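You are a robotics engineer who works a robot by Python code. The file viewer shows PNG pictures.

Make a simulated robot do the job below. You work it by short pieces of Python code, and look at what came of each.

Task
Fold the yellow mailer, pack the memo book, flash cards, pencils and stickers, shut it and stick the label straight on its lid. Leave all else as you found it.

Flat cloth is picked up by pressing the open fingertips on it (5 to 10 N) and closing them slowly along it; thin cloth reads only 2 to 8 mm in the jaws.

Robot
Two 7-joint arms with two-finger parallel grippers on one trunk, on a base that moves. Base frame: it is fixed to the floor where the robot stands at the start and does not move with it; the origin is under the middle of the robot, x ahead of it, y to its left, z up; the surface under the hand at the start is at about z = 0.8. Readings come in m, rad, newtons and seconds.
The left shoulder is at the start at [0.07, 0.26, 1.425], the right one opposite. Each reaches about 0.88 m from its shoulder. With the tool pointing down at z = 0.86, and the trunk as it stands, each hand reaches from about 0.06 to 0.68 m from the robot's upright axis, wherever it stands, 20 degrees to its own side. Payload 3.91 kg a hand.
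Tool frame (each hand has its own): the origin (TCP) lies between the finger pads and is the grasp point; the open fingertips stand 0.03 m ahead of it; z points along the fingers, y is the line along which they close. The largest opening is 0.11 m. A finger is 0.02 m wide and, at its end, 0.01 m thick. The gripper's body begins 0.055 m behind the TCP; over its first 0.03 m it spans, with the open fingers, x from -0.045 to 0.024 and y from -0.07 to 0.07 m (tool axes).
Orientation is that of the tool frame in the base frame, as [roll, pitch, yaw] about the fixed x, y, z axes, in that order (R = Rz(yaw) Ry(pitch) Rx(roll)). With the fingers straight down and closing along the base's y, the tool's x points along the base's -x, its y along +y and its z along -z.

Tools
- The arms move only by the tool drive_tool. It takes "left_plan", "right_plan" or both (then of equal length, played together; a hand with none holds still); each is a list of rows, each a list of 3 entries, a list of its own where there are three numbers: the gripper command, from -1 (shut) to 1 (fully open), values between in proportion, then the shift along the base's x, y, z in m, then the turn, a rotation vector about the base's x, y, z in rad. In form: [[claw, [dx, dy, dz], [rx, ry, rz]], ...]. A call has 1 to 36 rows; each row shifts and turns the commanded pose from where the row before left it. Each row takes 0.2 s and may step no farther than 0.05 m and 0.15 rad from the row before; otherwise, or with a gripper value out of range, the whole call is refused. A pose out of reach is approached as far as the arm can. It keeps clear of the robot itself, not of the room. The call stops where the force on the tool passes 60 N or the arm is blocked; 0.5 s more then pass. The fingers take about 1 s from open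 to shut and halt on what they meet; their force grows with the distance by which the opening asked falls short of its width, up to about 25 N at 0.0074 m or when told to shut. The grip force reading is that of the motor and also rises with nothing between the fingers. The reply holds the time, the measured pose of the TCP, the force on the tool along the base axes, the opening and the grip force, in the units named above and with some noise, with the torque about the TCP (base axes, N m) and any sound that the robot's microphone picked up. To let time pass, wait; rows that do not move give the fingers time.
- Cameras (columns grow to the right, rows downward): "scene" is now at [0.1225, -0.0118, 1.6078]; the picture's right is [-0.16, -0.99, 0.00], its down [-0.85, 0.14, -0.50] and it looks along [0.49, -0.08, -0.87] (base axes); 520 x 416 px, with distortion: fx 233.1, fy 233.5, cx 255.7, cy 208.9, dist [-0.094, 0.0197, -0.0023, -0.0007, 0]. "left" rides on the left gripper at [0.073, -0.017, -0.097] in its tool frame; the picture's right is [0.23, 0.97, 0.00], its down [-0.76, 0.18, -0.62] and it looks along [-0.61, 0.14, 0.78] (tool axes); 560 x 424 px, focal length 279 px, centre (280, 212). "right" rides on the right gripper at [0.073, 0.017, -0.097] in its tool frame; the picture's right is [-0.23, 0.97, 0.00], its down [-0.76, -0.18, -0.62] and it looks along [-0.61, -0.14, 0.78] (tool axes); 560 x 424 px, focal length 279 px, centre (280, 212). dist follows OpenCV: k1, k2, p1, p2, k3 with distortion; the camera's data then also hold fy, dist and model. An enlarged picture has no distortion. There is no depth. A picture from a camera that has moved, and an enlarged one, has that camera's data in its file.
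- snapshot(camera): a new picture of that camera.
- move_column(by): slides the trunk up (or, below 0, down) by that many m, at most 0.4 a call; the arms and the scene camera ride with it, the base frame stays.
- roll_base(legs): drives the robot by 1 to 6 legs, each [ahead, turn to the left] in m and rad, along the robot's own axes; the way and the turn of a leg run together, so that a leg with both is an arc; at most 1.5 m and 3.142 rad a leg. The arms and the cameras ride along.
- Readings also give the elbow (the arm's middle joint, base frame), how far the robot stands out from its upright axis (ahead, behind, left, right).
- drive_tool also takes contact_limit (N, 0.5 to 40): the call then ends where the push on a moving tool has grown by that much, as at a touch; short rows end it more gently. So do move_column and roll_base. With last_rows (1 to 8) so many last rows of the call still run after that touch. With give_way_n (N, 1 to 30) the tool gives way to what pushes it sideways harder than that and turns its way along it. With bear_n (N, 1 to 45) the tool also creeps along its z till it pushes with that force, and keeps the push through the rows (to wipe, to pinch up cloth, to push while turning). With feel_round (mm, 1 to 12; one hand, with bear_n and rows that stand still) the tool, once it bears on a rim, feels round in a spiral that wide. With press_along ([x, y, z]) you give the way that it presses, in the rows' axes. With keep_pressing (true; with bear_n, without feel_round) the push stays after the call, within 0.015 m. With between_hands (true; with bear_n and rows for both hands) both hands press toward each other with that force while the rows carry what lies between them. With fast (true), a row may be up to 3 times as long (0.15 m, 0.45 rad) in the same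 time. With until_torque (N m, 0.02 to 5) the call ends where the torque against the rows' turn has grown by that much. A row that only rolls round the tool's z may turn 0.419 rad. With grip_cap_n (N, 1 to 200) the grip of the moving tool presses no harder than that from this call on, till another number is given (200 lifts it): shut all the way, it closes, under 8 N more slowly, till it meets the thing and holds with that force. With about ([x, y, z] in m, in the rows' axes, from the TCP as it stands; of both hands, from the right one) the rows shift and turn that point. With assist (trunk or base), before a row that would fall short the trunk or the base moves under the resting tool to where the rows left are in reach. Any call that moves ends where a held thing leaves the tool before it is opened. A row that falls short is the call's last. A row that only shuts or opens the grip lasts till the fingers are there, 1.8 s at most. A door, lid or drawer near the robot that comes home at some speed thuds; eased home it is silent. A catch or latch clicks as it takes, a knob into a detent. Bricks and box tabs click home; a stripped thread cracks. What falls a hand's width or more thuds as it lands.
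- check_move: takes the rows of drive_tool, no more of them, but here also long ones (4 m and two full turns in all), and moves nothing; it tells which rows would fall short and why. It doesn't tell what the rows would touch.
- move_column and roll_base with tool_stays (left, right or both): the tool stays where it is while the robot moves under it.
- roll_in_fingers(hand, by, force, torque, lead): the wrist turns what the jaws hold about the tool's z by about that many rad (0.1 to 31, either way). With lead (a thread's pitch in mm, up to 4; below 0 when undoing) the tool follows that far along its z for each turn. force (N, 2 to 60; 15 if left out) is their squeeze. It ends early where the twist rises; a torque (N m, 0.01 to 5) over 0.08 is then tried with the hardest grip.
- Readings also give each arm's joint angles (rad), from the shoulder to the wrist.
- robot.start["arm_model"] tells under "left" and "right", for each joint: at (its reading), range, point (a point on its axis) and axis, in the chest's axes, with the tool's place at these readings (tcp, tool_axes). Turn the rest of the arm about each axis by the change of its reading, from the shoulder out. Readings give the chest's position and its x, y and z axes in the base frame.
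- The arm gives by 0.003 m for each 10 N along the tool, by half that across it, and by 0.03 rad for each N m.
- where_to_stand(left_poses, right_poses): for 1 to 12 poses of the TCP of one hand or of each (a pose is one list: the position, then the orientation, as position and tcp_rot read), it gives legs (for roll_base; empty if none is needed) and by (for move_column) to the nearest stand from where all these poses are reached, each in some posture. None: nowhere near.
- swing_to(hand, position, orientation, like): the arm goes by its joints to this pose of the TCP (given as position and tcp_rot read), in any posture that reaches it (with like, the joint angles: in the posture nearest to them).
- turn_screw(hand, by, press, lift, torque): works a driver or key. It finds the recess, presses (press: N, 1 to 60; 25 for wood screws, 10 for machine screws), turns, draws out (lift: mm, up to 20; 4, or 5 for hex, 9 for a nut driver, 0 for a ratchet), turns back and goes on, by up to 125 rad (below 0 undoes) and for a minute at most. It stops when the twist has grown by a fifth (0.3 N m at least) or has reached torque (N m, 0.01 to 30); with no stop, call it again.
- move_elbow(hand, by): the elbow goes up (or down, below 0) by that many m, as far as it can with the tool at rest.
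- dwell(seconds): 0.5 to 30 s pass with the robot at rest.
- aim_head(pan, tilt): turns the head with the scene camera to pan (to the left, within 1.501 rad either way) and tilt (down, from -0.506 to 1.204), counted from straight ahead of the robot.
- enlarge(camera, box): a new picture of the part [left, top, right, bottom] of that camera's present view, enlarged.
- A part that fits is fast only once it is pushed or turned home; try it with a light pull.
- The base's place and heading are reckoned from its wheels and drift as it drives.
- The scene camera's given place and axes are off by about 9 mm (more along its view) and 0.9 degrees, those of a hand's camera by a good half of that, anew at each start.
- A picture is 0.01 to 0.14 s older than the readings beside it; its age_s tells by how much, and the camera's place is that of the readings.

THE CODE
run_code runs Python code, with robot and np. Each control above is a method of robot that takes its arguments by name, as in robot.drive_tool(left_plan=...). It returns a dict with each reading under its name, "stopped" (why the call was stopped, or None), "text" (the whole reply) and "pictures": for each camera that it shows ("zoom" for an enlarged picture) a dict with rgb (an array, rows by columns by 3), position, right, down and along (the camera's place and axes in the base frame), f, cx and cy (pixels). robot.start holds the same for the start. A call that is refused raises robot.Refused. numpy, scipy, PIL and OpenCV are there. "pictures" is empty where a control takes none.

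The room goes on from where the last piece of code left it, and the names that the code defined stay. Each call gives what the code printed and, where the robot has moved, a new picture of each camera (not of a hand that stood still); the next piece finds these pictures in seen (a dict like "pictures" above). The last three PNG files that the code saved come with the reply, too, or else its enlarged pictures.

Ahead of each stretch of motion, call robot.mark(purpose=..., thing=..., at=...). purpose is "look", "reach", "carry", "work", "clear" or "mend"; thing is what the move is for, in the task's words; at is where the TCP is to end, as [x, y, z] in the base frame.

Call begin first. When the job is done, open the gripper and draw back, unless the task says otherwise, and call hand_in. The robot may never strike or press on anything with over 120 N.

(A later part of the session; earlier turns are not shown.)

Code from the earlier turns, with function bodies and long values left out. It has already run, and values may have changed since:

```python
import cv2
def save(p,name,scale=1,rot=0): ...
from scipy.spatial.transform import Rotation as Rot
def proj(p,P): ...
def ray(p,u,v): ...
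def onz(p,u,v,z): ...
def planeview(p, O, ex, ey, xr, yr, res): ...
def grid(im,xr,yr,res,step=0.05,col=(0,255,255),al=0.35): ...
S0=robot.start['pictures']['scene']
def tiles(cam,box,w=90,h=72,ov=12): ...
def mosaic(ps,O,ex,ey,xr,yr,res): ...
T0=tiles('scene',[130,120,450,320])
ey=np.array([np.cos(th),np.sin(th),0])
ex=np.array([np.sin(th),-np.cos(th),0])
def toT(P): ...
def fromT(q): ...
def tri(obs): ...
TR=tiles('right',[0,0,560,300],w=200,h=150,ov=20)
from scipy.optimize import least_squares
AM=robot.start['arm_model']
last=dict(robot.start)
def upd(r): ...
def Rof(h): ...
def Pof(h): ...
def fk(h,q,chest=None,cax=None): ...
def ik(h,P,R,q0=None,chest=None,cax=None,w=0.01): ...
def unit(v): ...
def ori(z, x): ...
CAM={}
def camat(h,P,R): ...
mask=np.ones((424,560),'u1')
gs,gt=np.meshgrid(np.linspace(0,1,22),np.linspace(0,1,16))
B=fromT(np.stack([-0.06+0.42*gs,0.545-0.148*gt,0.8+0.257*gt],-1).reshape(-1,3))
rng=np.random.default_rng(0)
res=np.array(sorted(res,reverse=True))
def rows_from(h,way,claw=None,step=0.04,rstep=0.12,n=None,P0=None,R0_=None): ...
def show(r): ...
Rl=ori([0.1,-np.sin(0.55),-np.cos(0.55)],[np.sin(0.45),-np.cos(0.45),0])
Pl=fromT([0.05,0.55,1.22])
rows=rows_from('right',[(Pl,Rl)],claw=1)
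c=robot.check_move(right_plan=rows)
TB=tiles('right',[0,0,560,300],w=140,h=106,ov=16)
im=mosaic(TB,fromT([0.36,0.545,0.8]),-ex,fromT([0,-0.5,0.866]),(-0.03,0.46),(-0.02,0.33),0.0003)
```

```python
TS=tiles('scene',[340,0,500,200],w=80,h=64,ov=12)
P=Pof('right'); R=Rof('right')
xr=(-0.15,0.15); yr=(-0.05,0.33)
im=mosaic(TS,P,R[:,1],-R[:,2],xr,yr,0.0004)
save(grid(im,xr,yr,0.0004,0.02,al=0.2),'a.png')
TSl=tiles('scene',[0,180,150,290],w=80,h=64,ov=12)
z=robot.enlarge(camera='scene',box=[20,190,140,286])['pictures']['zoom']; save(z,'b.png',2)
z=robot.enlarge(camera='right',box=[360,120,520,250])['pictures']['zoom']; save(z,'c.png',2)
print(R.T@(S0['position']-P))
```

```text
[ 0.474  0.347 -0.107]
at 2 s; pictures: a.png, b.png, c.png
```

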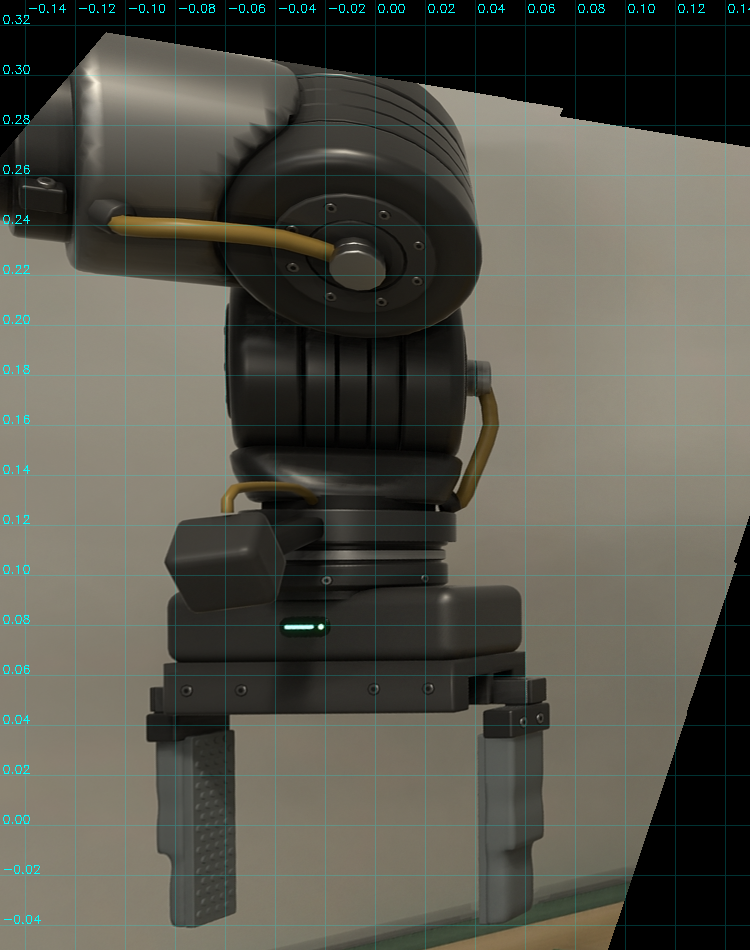

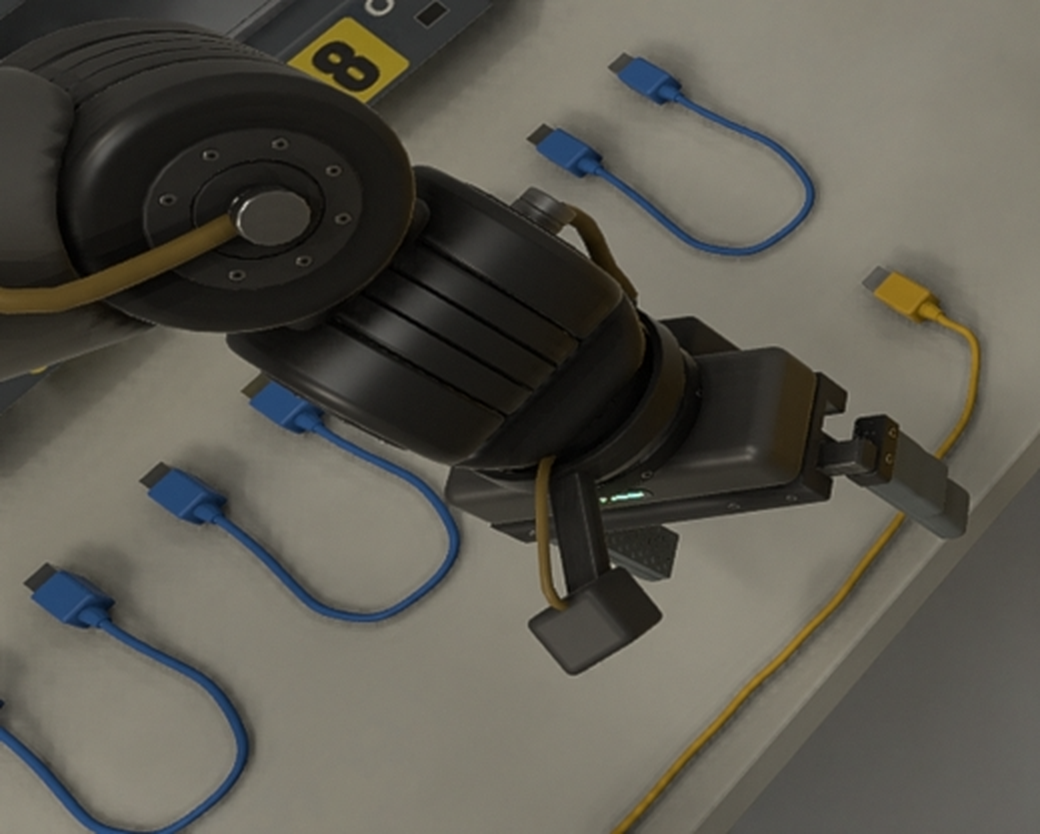

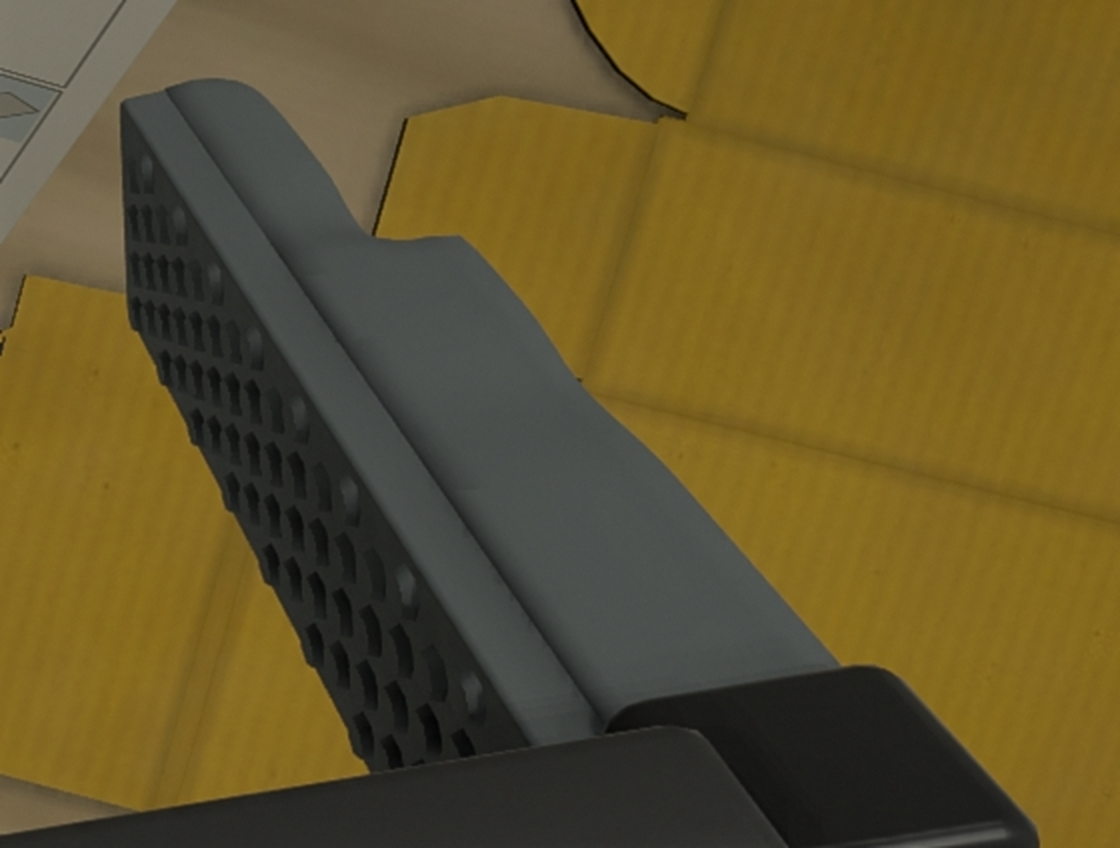

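```python
z=robot.enlarge(camera='scene',box=[40,220,360,360])['pictures']['zoom']; save(z,'a.png',2.4)
z2=robot.enlarge(camera='right',box=[260,0,560,130])['pictures']['zoom']; save(z2,'b.png',2)
xr=(-1.4,0.3); yr=(-0.3,1.1)
im=planeview(seen['scene'],[0,0,0.8],ex,ey,xr,yr,0.0015)
save(grid(im,xr,yr,0.0015,0.1,al=0.2),'c.png')
```

```text
at 2 s; pictures: a.png, b.png, c.png
```

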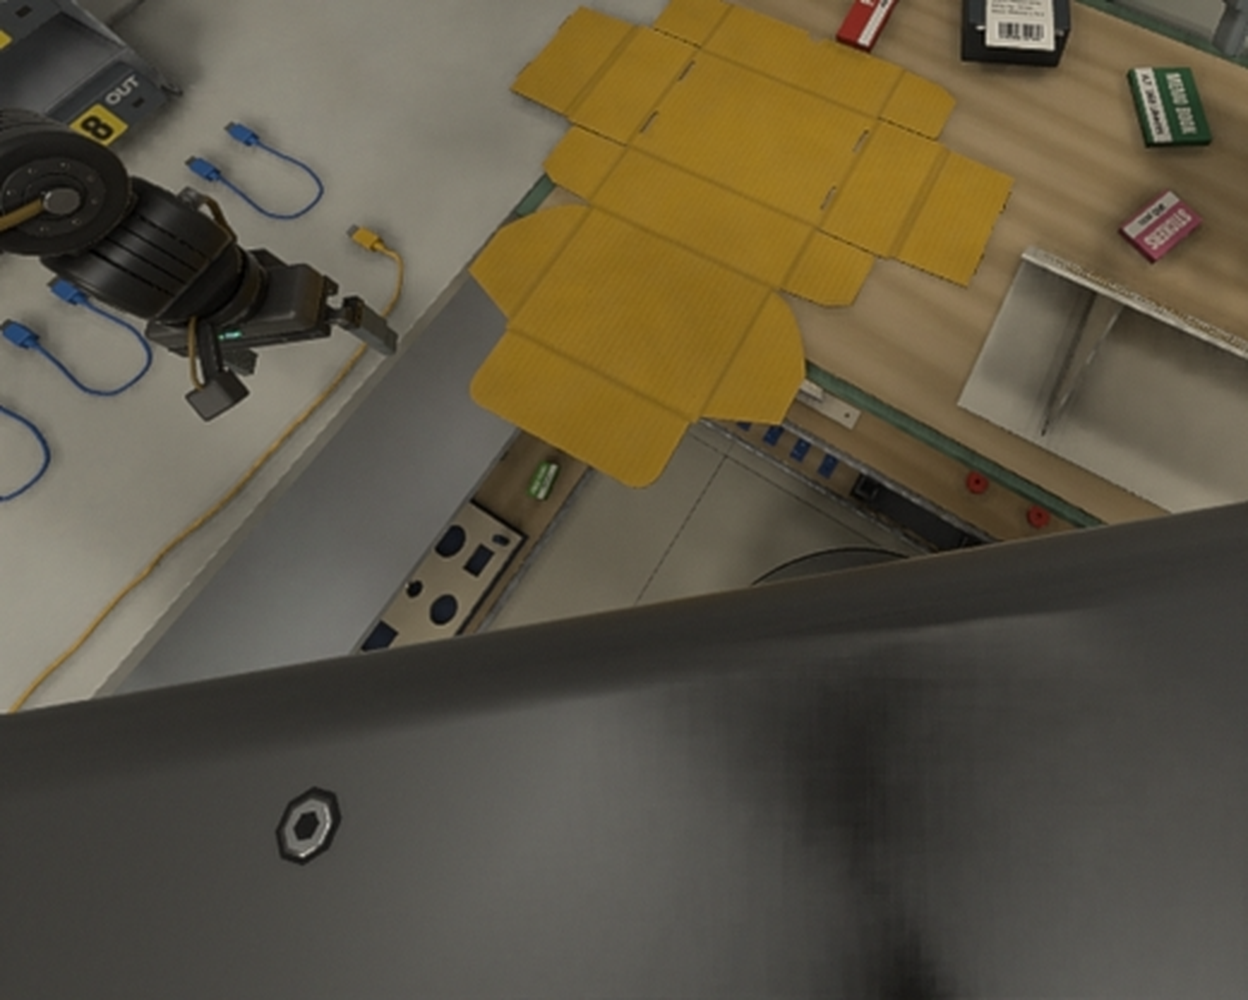

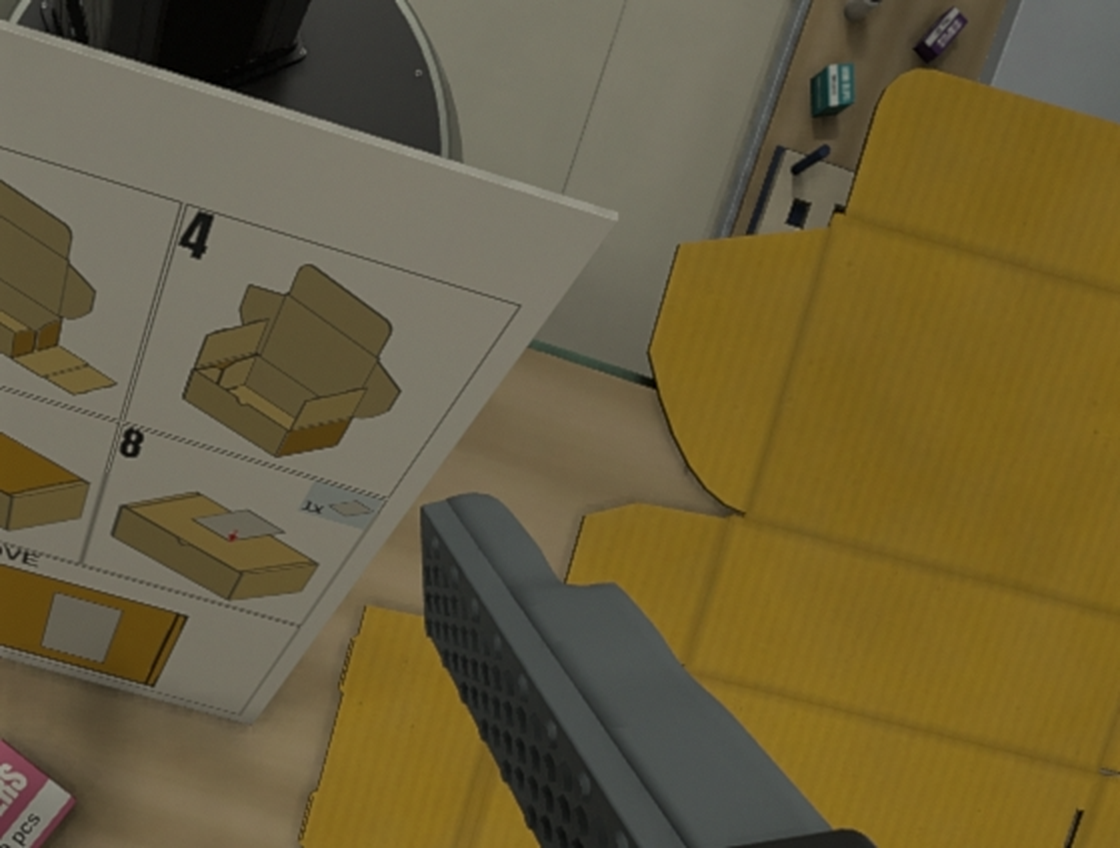

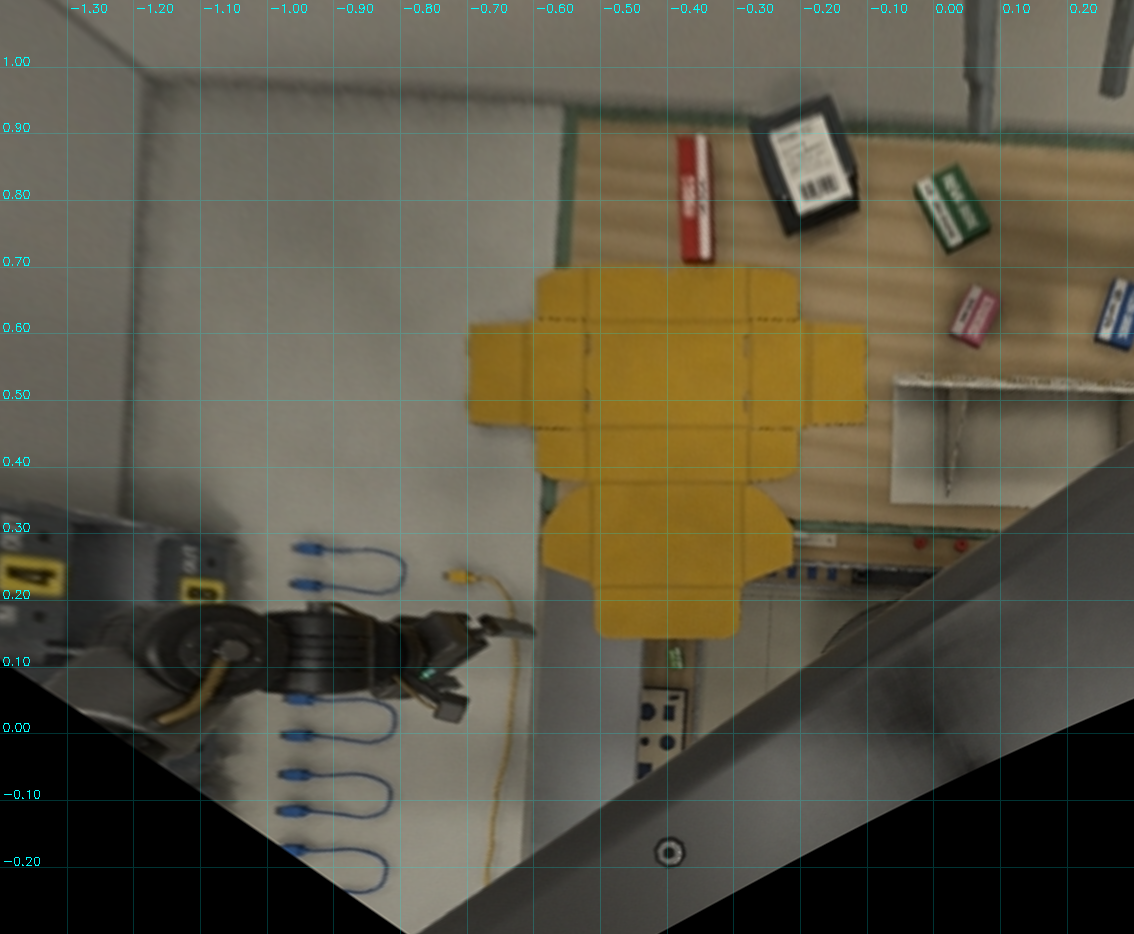

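```python
p=z2['pictures']['zoom'] if 'pictures' in z2 else z2
for zz in (0.15,0.2,0.25,0.3,0.35):
    pts=np.array([onz(p,u/2,v/2,zz) for u,v in [(14,20),(28,2),(400,0),(425,40),(443,90),(450,140)]])
    print(zz,np.hypot(pts[:,0]-0.004,pts[:,1]), toT(onz(p,305/2,55/2,zz)),onz(p,305/2,55/2,zz))
outs=[]
for zz in (0.2,0.3):
    im=mosaic(TB,[0,0,zz],[0,-1,0],[1,0,0],(-0.4,0.4),(-0.4,0.4),0.001)
    im=(255*(im/255.)**0.5).astype('u1')
    outs.append(grid(im,(-0.4,0.4),(-0.4,0.4),0.001,0.1))
save(np.hstack(outs),'a.png')
```

```text
0.15 [0.274 0.275 0.295 0.292 0.285 0.277] [-0.068 -0.171  0.15 ] [-0.101  0.153  0.15 ]
0.2 [0.255 0.255 0.262 0.261 0.258 0.253] [-0.063 -0.141  0.2  ] [-0.08   0.132  0.2  ]
0.25 [0.239 0.237 0.23  0.231 0.231 0.231] [-0.057 -0.111  0.25 ] [-0.058  0.111  0.25 ]
0.3 [0.225 0.221 0.198 0.202 0.207 0.211] [-0.052 -0.082  0.3  ] [-0.037  0.09   0.3  ]
0.35 [0.214 0.207 0.168 0.175 0.184 0.193] [-0.047 -0.052  0.35 ] [-0.016  0.068  0.35 ]
at 2 s; pictures: a.png
```

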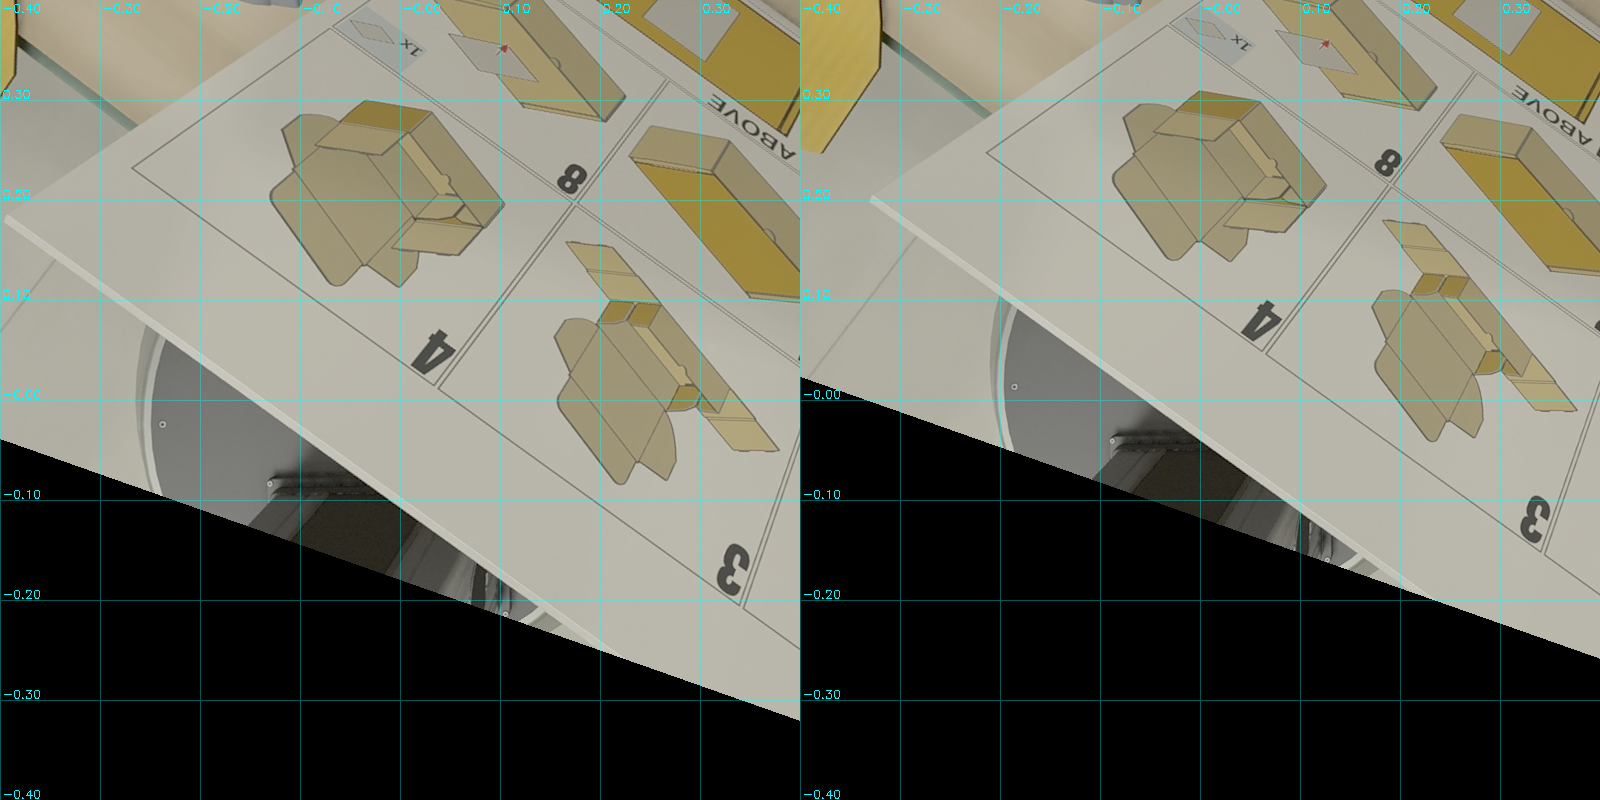

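```python
tgt=fromT([-0.27,0.0,0])[:2]; x,y,hd=last['robot x, y, heading']
d=tgt-np.array([x,y]); a=np.arctan2(d[1],d[0])
legs=[[0,float(a-hd)],[float(np.linalg.norm(d)),0],[0,float(np.radians(-27)-a)]]
print(legs)
robot.mark(purpose='reach',thing='yellow mailer',at=fromT([-0.47,0.52,0.83]).tolist())
r=show(robot.roll_base(legs=legs))
print(r['robot x, y, heading'],r['stands out'])
```

```text
[[0, 0.967791103929306], [0.2670087603184322, 0], [0, -1.442030001967775]]
stopped: None clock 9.7
left T [-0.756  0.344  0.925] F_T [ 0.647 -0.401  0.5  ] open 0.1098 gf 0.2 q [1.154, 0.96, -1.822, 1.625, -0.984, -0.265, 2.189]
right T [0.011 0.474 1.222] F_T [ 0.475 -0.156 -0.1  ] open 0.1097 gf 0.1 q [1.948, 0.824, -2.1, 1.737, -1.478, 0.74, 2.477]
[0.1505, 0.2195, -0.436] [0.578, 0.284, 0.629, 0.601]
at 10 s; pictures: scene, right, left
```

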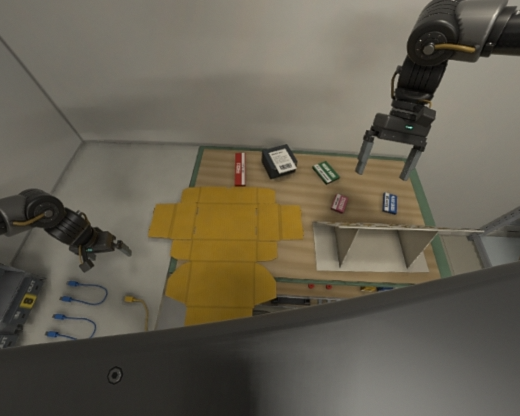

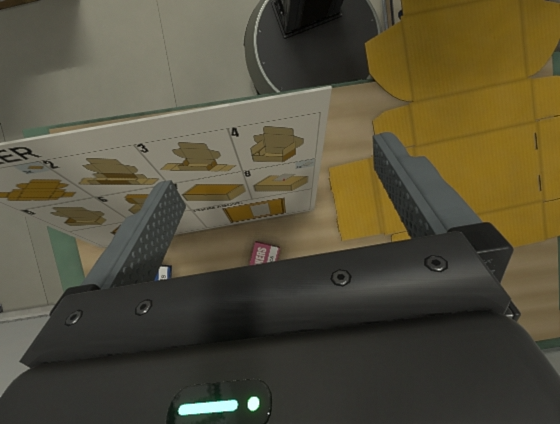

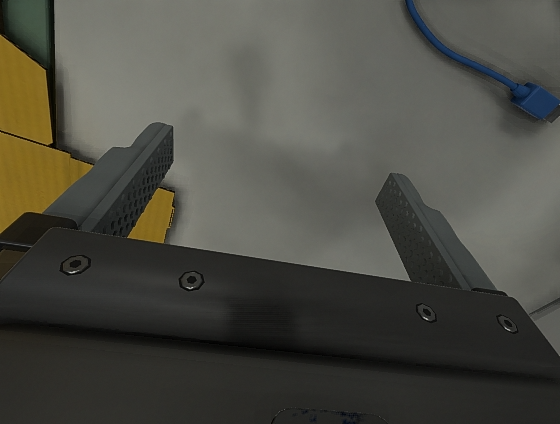

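```python
T1=tiles('scene',[135,135,455,335])
xr=(-0.8,0.5); yr=(0.1,1.0)
im=mosaic(T1,[0,0,0.8],ex,ey,xr,yr,0.001)
save(grid(im,xr,yr,0.001,0.1,al=0.2),'a.png')
zl=robot.enlarge(camera='left',box=[0,0,250,250])['pictures']['zoom']; save(zl,'b.png',2)
TR1=tiles('right',[240,0,560,290],w=140,h=106,ov=16)
TL1=tiles('left',[0,0,240,260],w=140,h=106,ov=16)
SL1=seen['left']; SR1=seen['right']; SS1=seen['scene']
im=mosaic(TR1,[0,0,0.8],ex,ey,xr,yr,0.001)
im2=mosaic(TL1,[0,0,0.8],ex,ey,xr,yr,0.001)
im[:,:230]=im2[:,:230]
save(grid(im,xr,yr,0.001,0.1,al=0.2),'c.png')
```

```text
at 10 s; pictures: a.png, b.png, c.png
```

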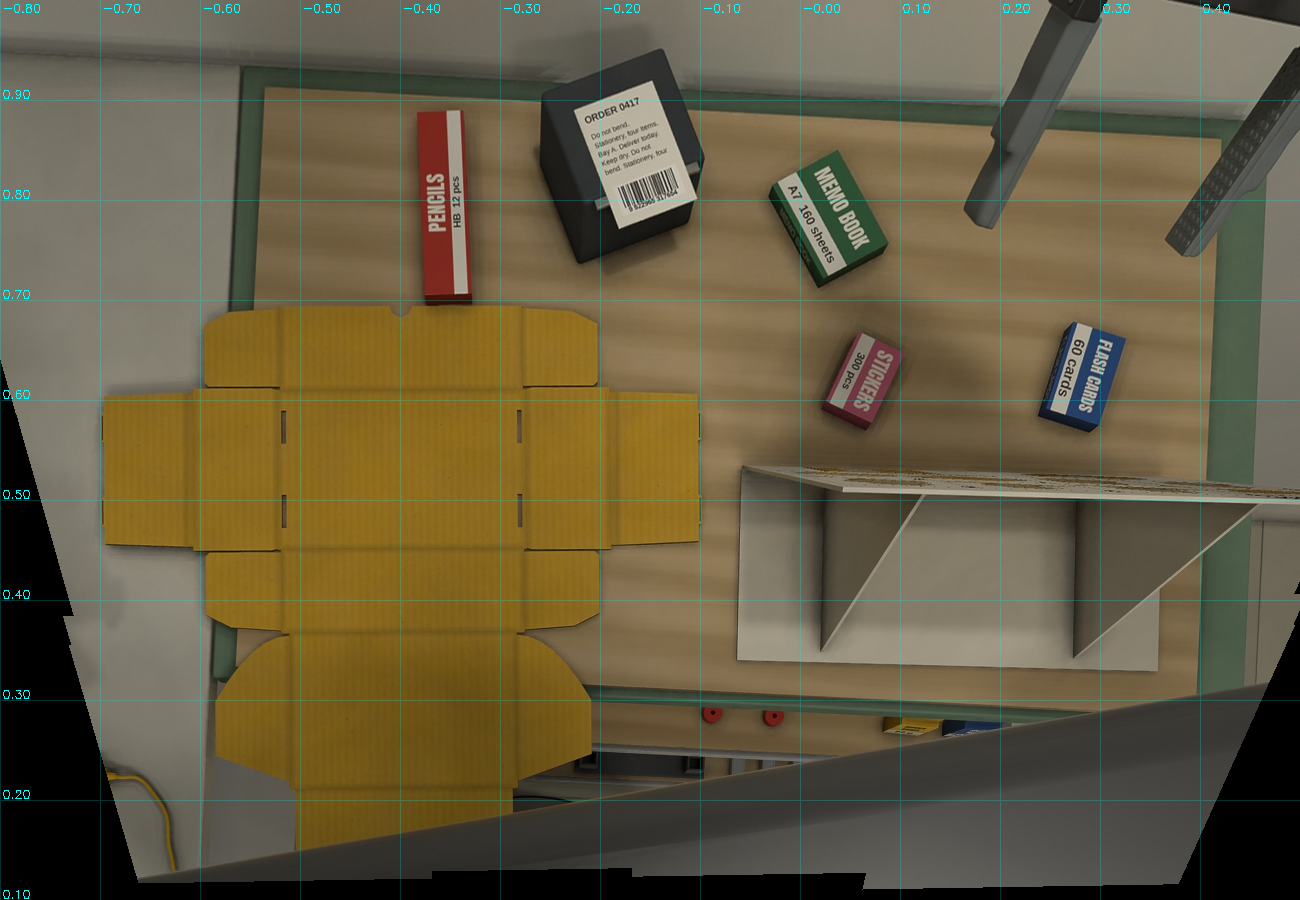

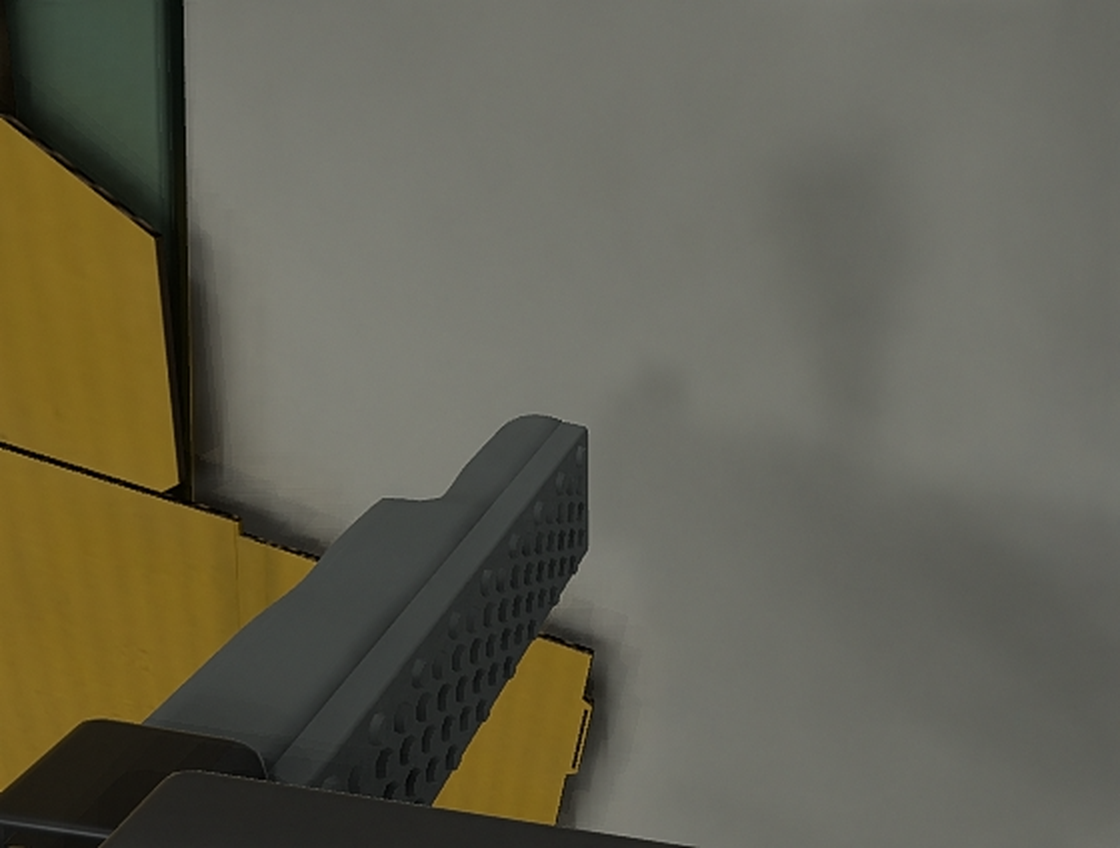

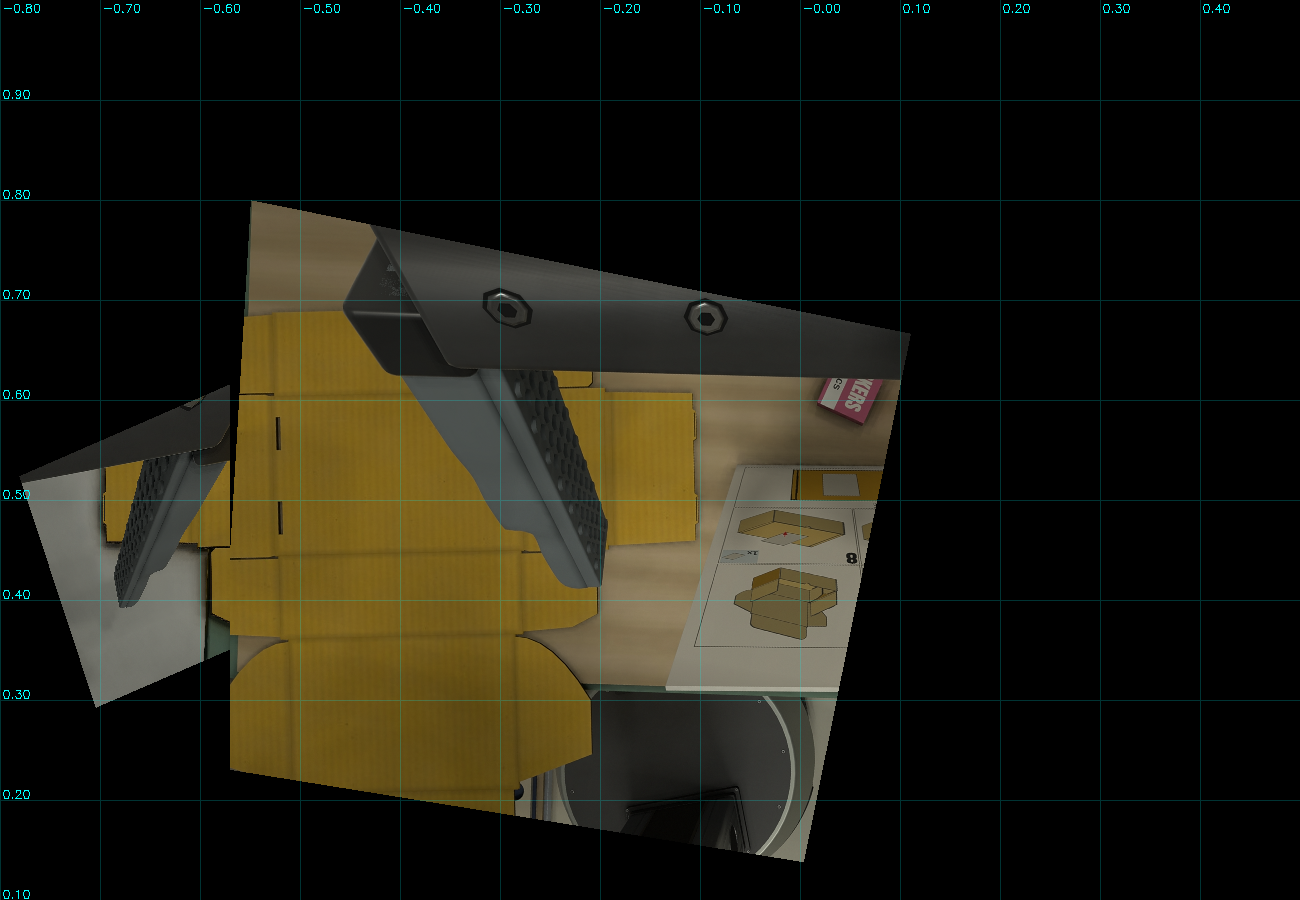

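```python
xr=(-0.14,0.32); yr=(-0.41,0.18)
im=mosaic(T0,fromT([-0.399,0.539,0.8]),ex,ey,xr,yr,0.0004)
im=np.clip((im.astype(float)-30)*1.6,0,255).astype('u1')
save(grid(im,xr,yr,0.0004,0.02,al=0.15),'a.png')
outs=[]
for h in ('right','left'):
    row=[]
    for sy in (-1,1):
        P=Pof(h); R=Rof(h); o=last[h+'_opening']/2
        pts=np.array([[0.01,sy*o,0.03],[-0.01,sy*o,0.03],[0.01,sy*o,-0.03],[-0.01,sy*o,-0.03]])@R.T+P
        uv,_=proj(seen[h],pts); c=uv[:2].mean(0)
        z=robot.enlarge(camera=h,box=[int(c[0]-47),int(c[1]-35),int(c[0]+47),int(c[1]+36)])['pictures']['zoom']
        uv,_=proj(z,pts); im=(255*(z['rgb']/255.)**0.6).astype('u1').copy()
        for q in uv: cv2.circle(im,(int(q[0]),int(q[1])),3,(255,0,0),1)
        row.append(im); globals()['ZF_%s_%d'%(h,sy>0)]=(z,P,R,o)
    outs.append(np.hstack(row))
save(np.vstack(outs),'b.png')
```

```text
at 10 s; pictures: a.png, b.png
```

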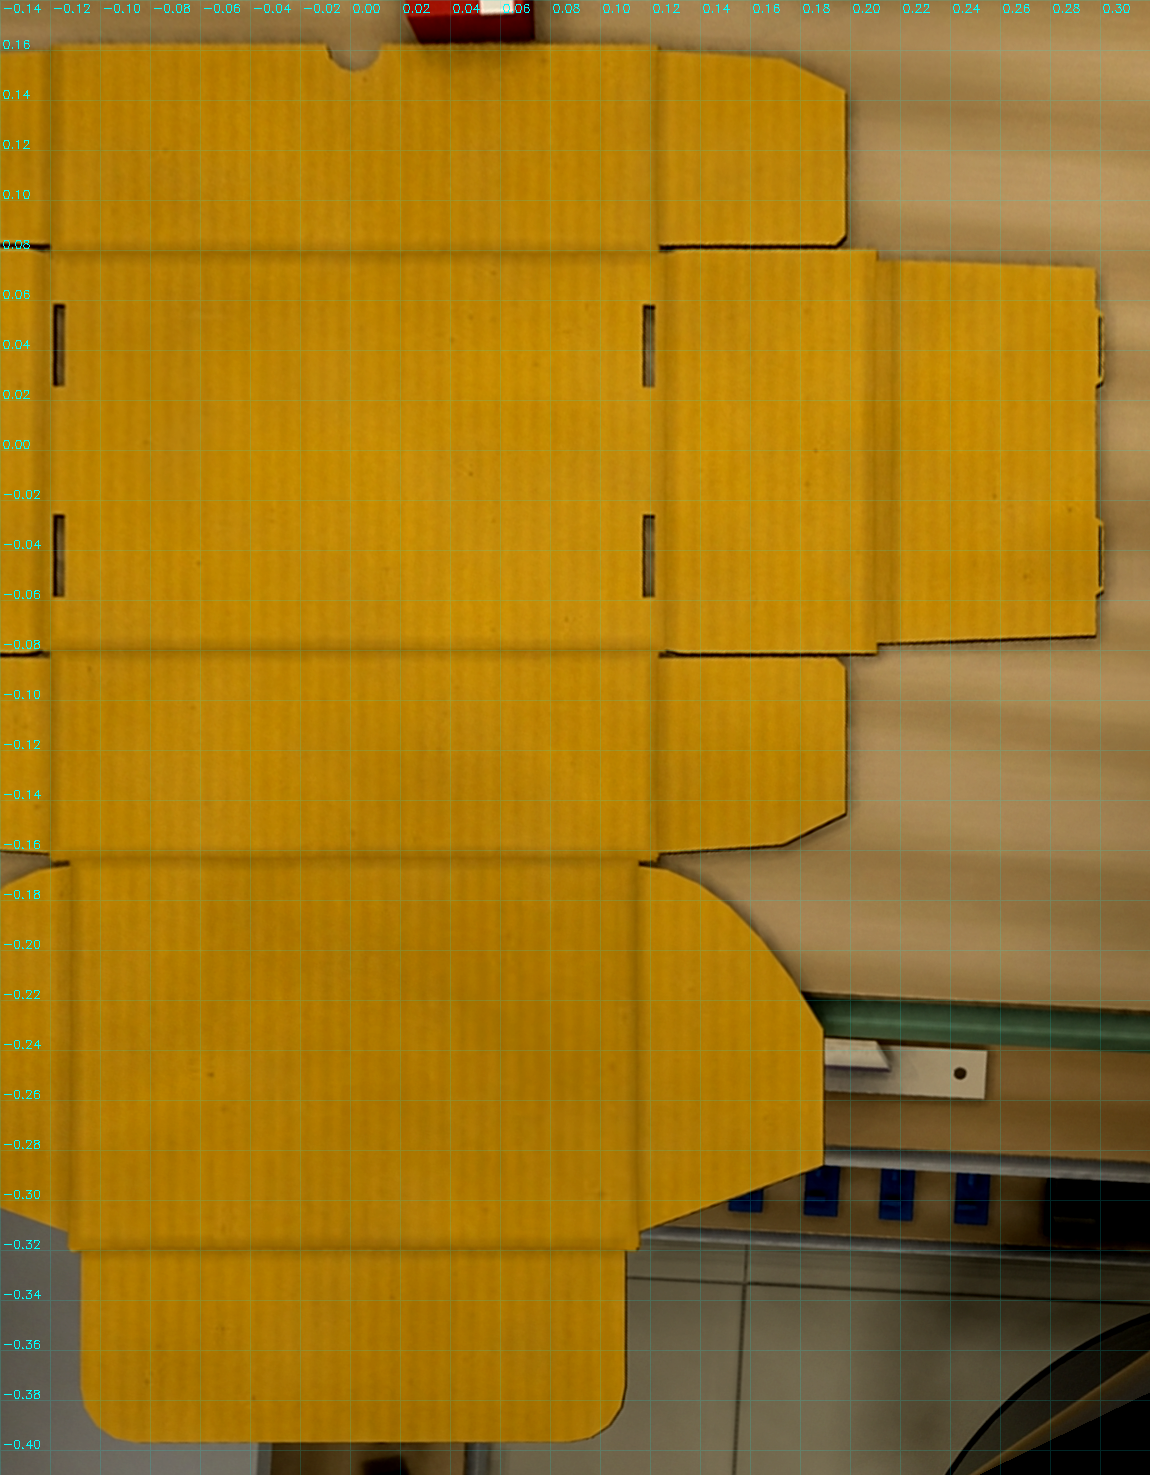

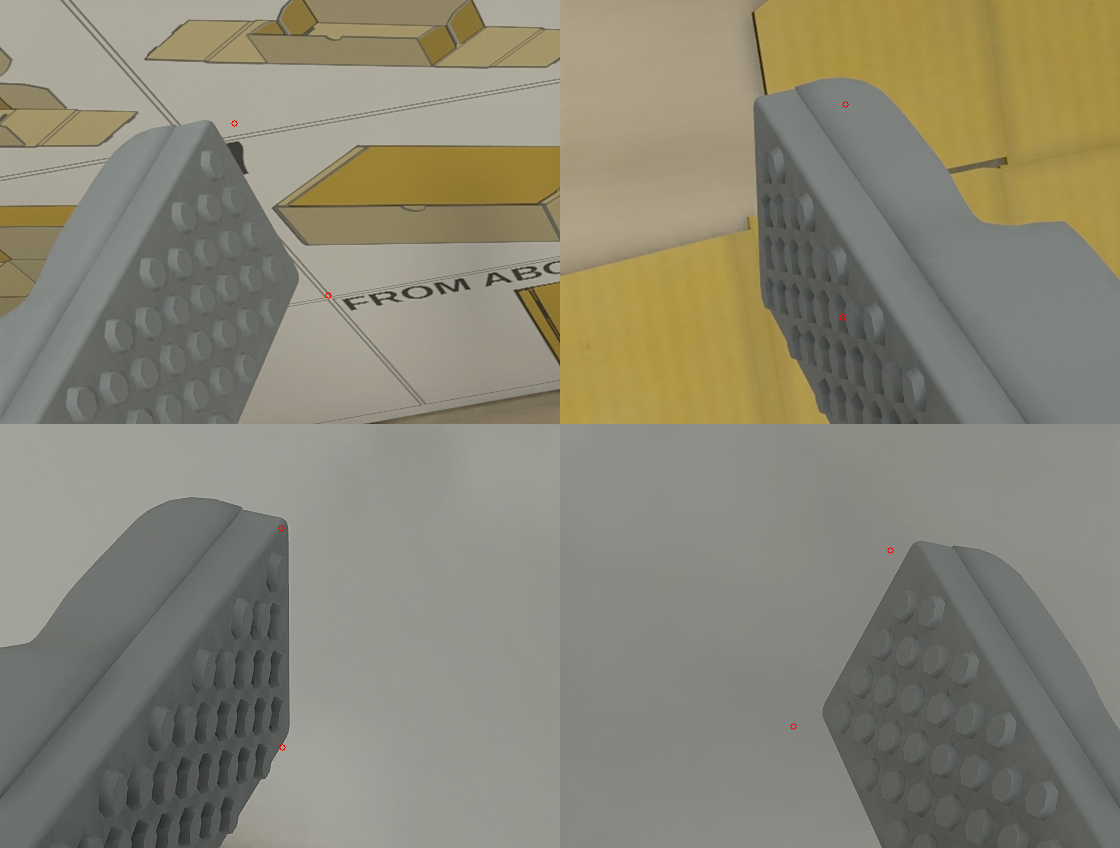

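```python
CAL={c:np.zeros(6) for c in ('scene','left','right')}
def corr(p,cam,c=None):
    c=CAL[cam] if c is None else c
    A=np.stack([p['right'],p['down'],p['along']],1); U,_,Vt=np.linalg.svd(A); A=U@Vt
    A2=A@Rot.from_rotvec(c[3:]).as_matrix()
    q=dict(p); q['position']=p['position']+A@c[:3]; q['right'],q['down'],q['along']=A2.T
    return q
REFO=np.array([-0.3976,0.538])
feat=[]
for s in (-1,1):
    feat+=[(s*0.118,0.058),(s*0.118,0.027),(s*0.118,-0.027),(s*0.118,-0.058),(s*0.197,0.082),(s*0.197,-0.082),(s*0.2965,0.074),(s*0.2965,-0.074),(s*0.197,0.144),(s*0.197,-0.144),(s*0.116,-0.164),(s*0.124,0.082),(s*0.124,-0.082),(s*0.209,0.079),(s*0.209,-0.079)]
feat+=[(0,0.156)]
feat=np.array(feat)
def patch(ps,c,half,res=0.0005,z=0.8):
    im=mosaic(ps,fromT([c[0],c[1],z]),ex,ey,(-half,half+res/2),(-half-res/2,half),res).astype('f4')
    return im
def yel(im): return cv2.GaussianBlur(im[...,0]-im[...,2]+0.3*im[...,0],(0,0),1.0)
REFP=[yel(patch(T0,REFO+f,0.012)) for f in feat]
def match(ps,off,thr=0.85,srch=0.014):
    out=[]
    for i,f in enumerate(feat):
        c=REFO+f+off; im=patch(ps,c,0.012+srch)
        m=cv2.matchTemplate(yel(im),REFP[i],cv2.TM_CCOEFF_NORMED); _,mx,_,(a,b)=cv2.minMaxLoc(m)
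        if mx>thr and 0<a<m.shape[1]-1 and 0<b<m.shape[0]-1 and im[b:b+49,a:a+49].sum(-1).min()>0:
            da=0.5*(m[b,a-1]-m[b,a+1])/(m[b,a-1]-2*m[b,a]+m[b,a+1]); db=0.5*(m[b-1,a]-m[b+1,a])/(m[b-1,a]-2*m[b,a]+m[b+1,a])
            d=np.array([(a+da)*0.0005-srch,srch-(b+db)*0.0005]); out.append((i,c+d,mx))
    return out
VIEWS=[]
def addview(cam,ps,epoch,off,thr=0.88):
    m=match(ps,np.array(off),thr); VIEWS.append((cam,ps[0],epoch,m)); print(cam,epoch,len(m),[(i,tuple(np.round((c-REFO-feat[i])*1000,1))) for i,c,_ in m])
addview('scene',T0,0,[0,0]); addview('right',TR,0,[0,0]); addview('right',TB,0,[0,0])
addview('scene',T1,1,[0,-0.006]); addview('right',TR1,1,[0,-0.006]); addview('left',TL1,1,[0,-0.006])
```

```text
scene 0 31 [(0, (np.float64(-0.0), np.float64(-0.0))), (1, (np.float64(0.0), np.float64(0.0))), (2, (np.float64(0.0), np.float64(-0.0))), (3, (np.float64(0.0), np.float64(0.0))), (4, (np.float64(0.0), np.float64(-0.0))), (5, (np.float64(0.0), np.float64(0.0))), (6, (np.float64(0.0), np.float64(-0.0))), (7, (np.float64(0.0), np.float64(0.0))), (8, (np.float64(-0.0), np.float64(0.0))), (9, (np.float64(-0.0), np.float64(-0.0))), (10, (np.float64(0.0), np.float64(-0.0))), (11, (np.float64(-0.0), np.float64(0.0))), (12, (np.float64(0.0), np.float64(-0.0))), (13, (np.float64(-0.1), np.float64(-0.0))), (14, (np.float64(-0.1), np.float64(0.0))), (15, (np.float64(-0.0), np.float64(-0.0))), (16, (np.float64(-0.0), np.float64(0.0))), (17, (np.float64(-0.0), np.float64(-0.0))), (18, (np.float64(-0.0), np.float64(0.0))), (19, (np.float64(-0.0), np.float64(0.0))), (20, (np.float64(-0.0), np.float64(0.0))), (21, (np.float64(-0.0), np.float64(-0.0))), (22, (np.float64(-0.0), np.float64(0.0))), (23, (np.float64(-0.0), np.float64(0.0))), (24, (np.float64(0.0), np.float64(-0.0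))), (25, (np.float64(-0.0), np.float64(-0.0))), (26, (np.float64(0.0), np.float64(-0.0))), (27, (np.float64(0.0), np.float64(-0.0))), (28, (np.float64(0.1), np.float64(-0.0))), (29, (np.float64(0.1), np.float64(0.0))), (30, (np.float64(0.0), np.float64(0.0)))]
right 0 4 [(15, (np.float64(-7.1), np.float64(1.2))), (26, (np.float64(-7.2), np.float64(1.9))), (28, (np.float64(-12.4), np.float64(3.1))), (30, (np.float64(-9.7), np.float64(-0.0)))]
right 0 9 [(0, (np.float64(-4.9), np.float64(-9.5))), (1, (np.float64(-4.5), np.float64(-9.5))), (2, (np.float64(-3.5), np.float64(-9.8))), (3, (np.float64(-3.2), np.float64(-9.7))), (11, (np.float64(-5.2), np.float64(-9.4))), (21, (np.float64(-4.3), np.float64(-2.1))), (22, (np.float64(-2.4), np.float64(-2.9))), (24, (np.float64(-1.2), np.float64(-4.8))), (25, (np.float64(-0.5), np.float64(-5.8)))]
scene 1 31 [(0, (np.float64(-1.3), np.float64(-7.8))), (1, (np.float64(-1.1), np.float64(-7.7))), (2, (np.float64(-0.7), np.float64(-7.8))), (3, (np.float64(-0.6), np.float64(-7.9))), (4, (np.float64(-1.8), np.float64(-8.1))), (5, (np.float64(-0.2), np.float64(-8.2))), (6, (np.float64(-1.6), np.float64(-8.5))), (7, (np.float64(-0.5), np.float64(-8.9))), (8, (np.float64(-2.2), np.float64(-7.9))), (9, (np.float64(0.1), np.float64(-8.3))), (10, (np.float64(0.3), np.float64(-8.1))), (11, (np.float64(-1.6), np.float64(-7.8))), (12, (np.float64(-0.5), np.float64(-7.9))), (13, (np.float64(-1.7), np.float64(-8.3))), (14, (np.float64(-0.5), np.float64(-8.3))), (15, (np.float64(-1.5), np.float64(-6.6))), (16, (np.float64(-1.3), np.float64(-6.8))), (17, (np.float64(-0.8), np.float64(-6.7))), (18, (np.float64(-0.6), np.float64(-6.9))), (19, (np.float64(-2.0), np.float64(-6.3))), (20, (np.float64(-0.5), np.float64(-6.6))), (21, (np.float64(-1.8), np.float64(-5.5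))), (22, (np.float64(-0.9), np.float64(-5.8))), (23, (np.float64(-2.0), np.float64(-6.3))), (24, (np.float64(0.1), np.float64(-6.6))), (25, (np.float64(0.1), np.float64(-6.9))), (26, (np.float64(-2.0), np.float64(-6.5))), (27, (np.float64(-0.6), np.float64(-6.8))), (28, (np.float64(-1.8), np.float64(-6.2))), (29, (np.float64(-0.5), np.float64(-6.5))), (30, (np.float64(-2.1), np.float64(-7.0)))]
right 1 14 [(0, (np.float64(-6.9), np.float64(-14.4))), (1, (np.float64(-6.3), np.float64(-14.3))), (2, (np.float64(-4.7), np.float64(-14.5))), (3, (np.float64(-4.2), np.float64(-14.4))), (10, (np.float64(-0.9), np.float64(-14.5))), (11, (np.float64(-7.4), np.float64(-14.3))), (12, (np.float64(-2.9), np.float64(-14.6))), (19, (np.float64(-7.5), np.float64(-7.1))), (21, (np.float64(-7.2), np.float64(-5.0))), (22, (np.float64(-4.2), np.float64(-5.6))), (24, (np.float64(-2.4), np.float64(-7.9))), (25, (np.float64(-1.4), np.float64(-8.9))), (27, (np.float64(-3.7), np.float64(-8.8))), (28, (np.float64(-7.3), np.float64(-6.8)))]
left 1 3 [(5, (np.float64(5.7), np.float64(-4.0))), (7, (np.float64(1.4), np.float64(-5.9))), (9, (np.float64(6.6), np.float64(-6.8)))]
at 10 s; pictures: none, as the robot has not moved
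```

```python
def tipzoom(cam,h,sy,w=60,cal=True):
    P=Pof(h); R=Rof(h); o=last[h+'_opening']/2+0.0007
    pts=np.array([[0.01,sy*o,0.03],[-0.01,sy*o,0.03],[0.01,sy*(o+0.003),0.03],[-0.01,sy*(o+0.003),0.03]])@R.T+P
    uv,_=proj(corr(robot.snapshot(camera=cam)['pictures'][cam],cam),pts); c=uv[:2].mean(0)
    z=robot.enlarge(camera=cam,box=[int(c[0]-w/2),int(c[1]-w*0.4),int(c[0]+w/2),int(c[1]+w*0.4)])['pictures']['zoom']
    uv,_=proj(corr(z,cam),pts); im=(255*(z['rgb']/255.)**0.6).astype('u1').copy()
    for k,q in enumerate(uv[:2]): cv2.circle(im,(int(q[0]),int(q[1])),3,[(255,0,0),(0,0,255)][k],1)
    return z,pts,im
ZT={}
for h in ('right','left'):
    for sy in (-1,1): ZT[h,sy]=tipzoom('scene',h,sy,50)
save(np.vstack([np.hstack([ZT[h,sy][2] for sy in (-1,1)]) for h in ('right','left')]),'a.png')
print([v[2].shape for v in ZT.values()])
```

```text
[(417, 520, 3), (417, 520, 3), (417, 520, 3), (417, 520, 3)]
at 10 s; pictures: a.png
```

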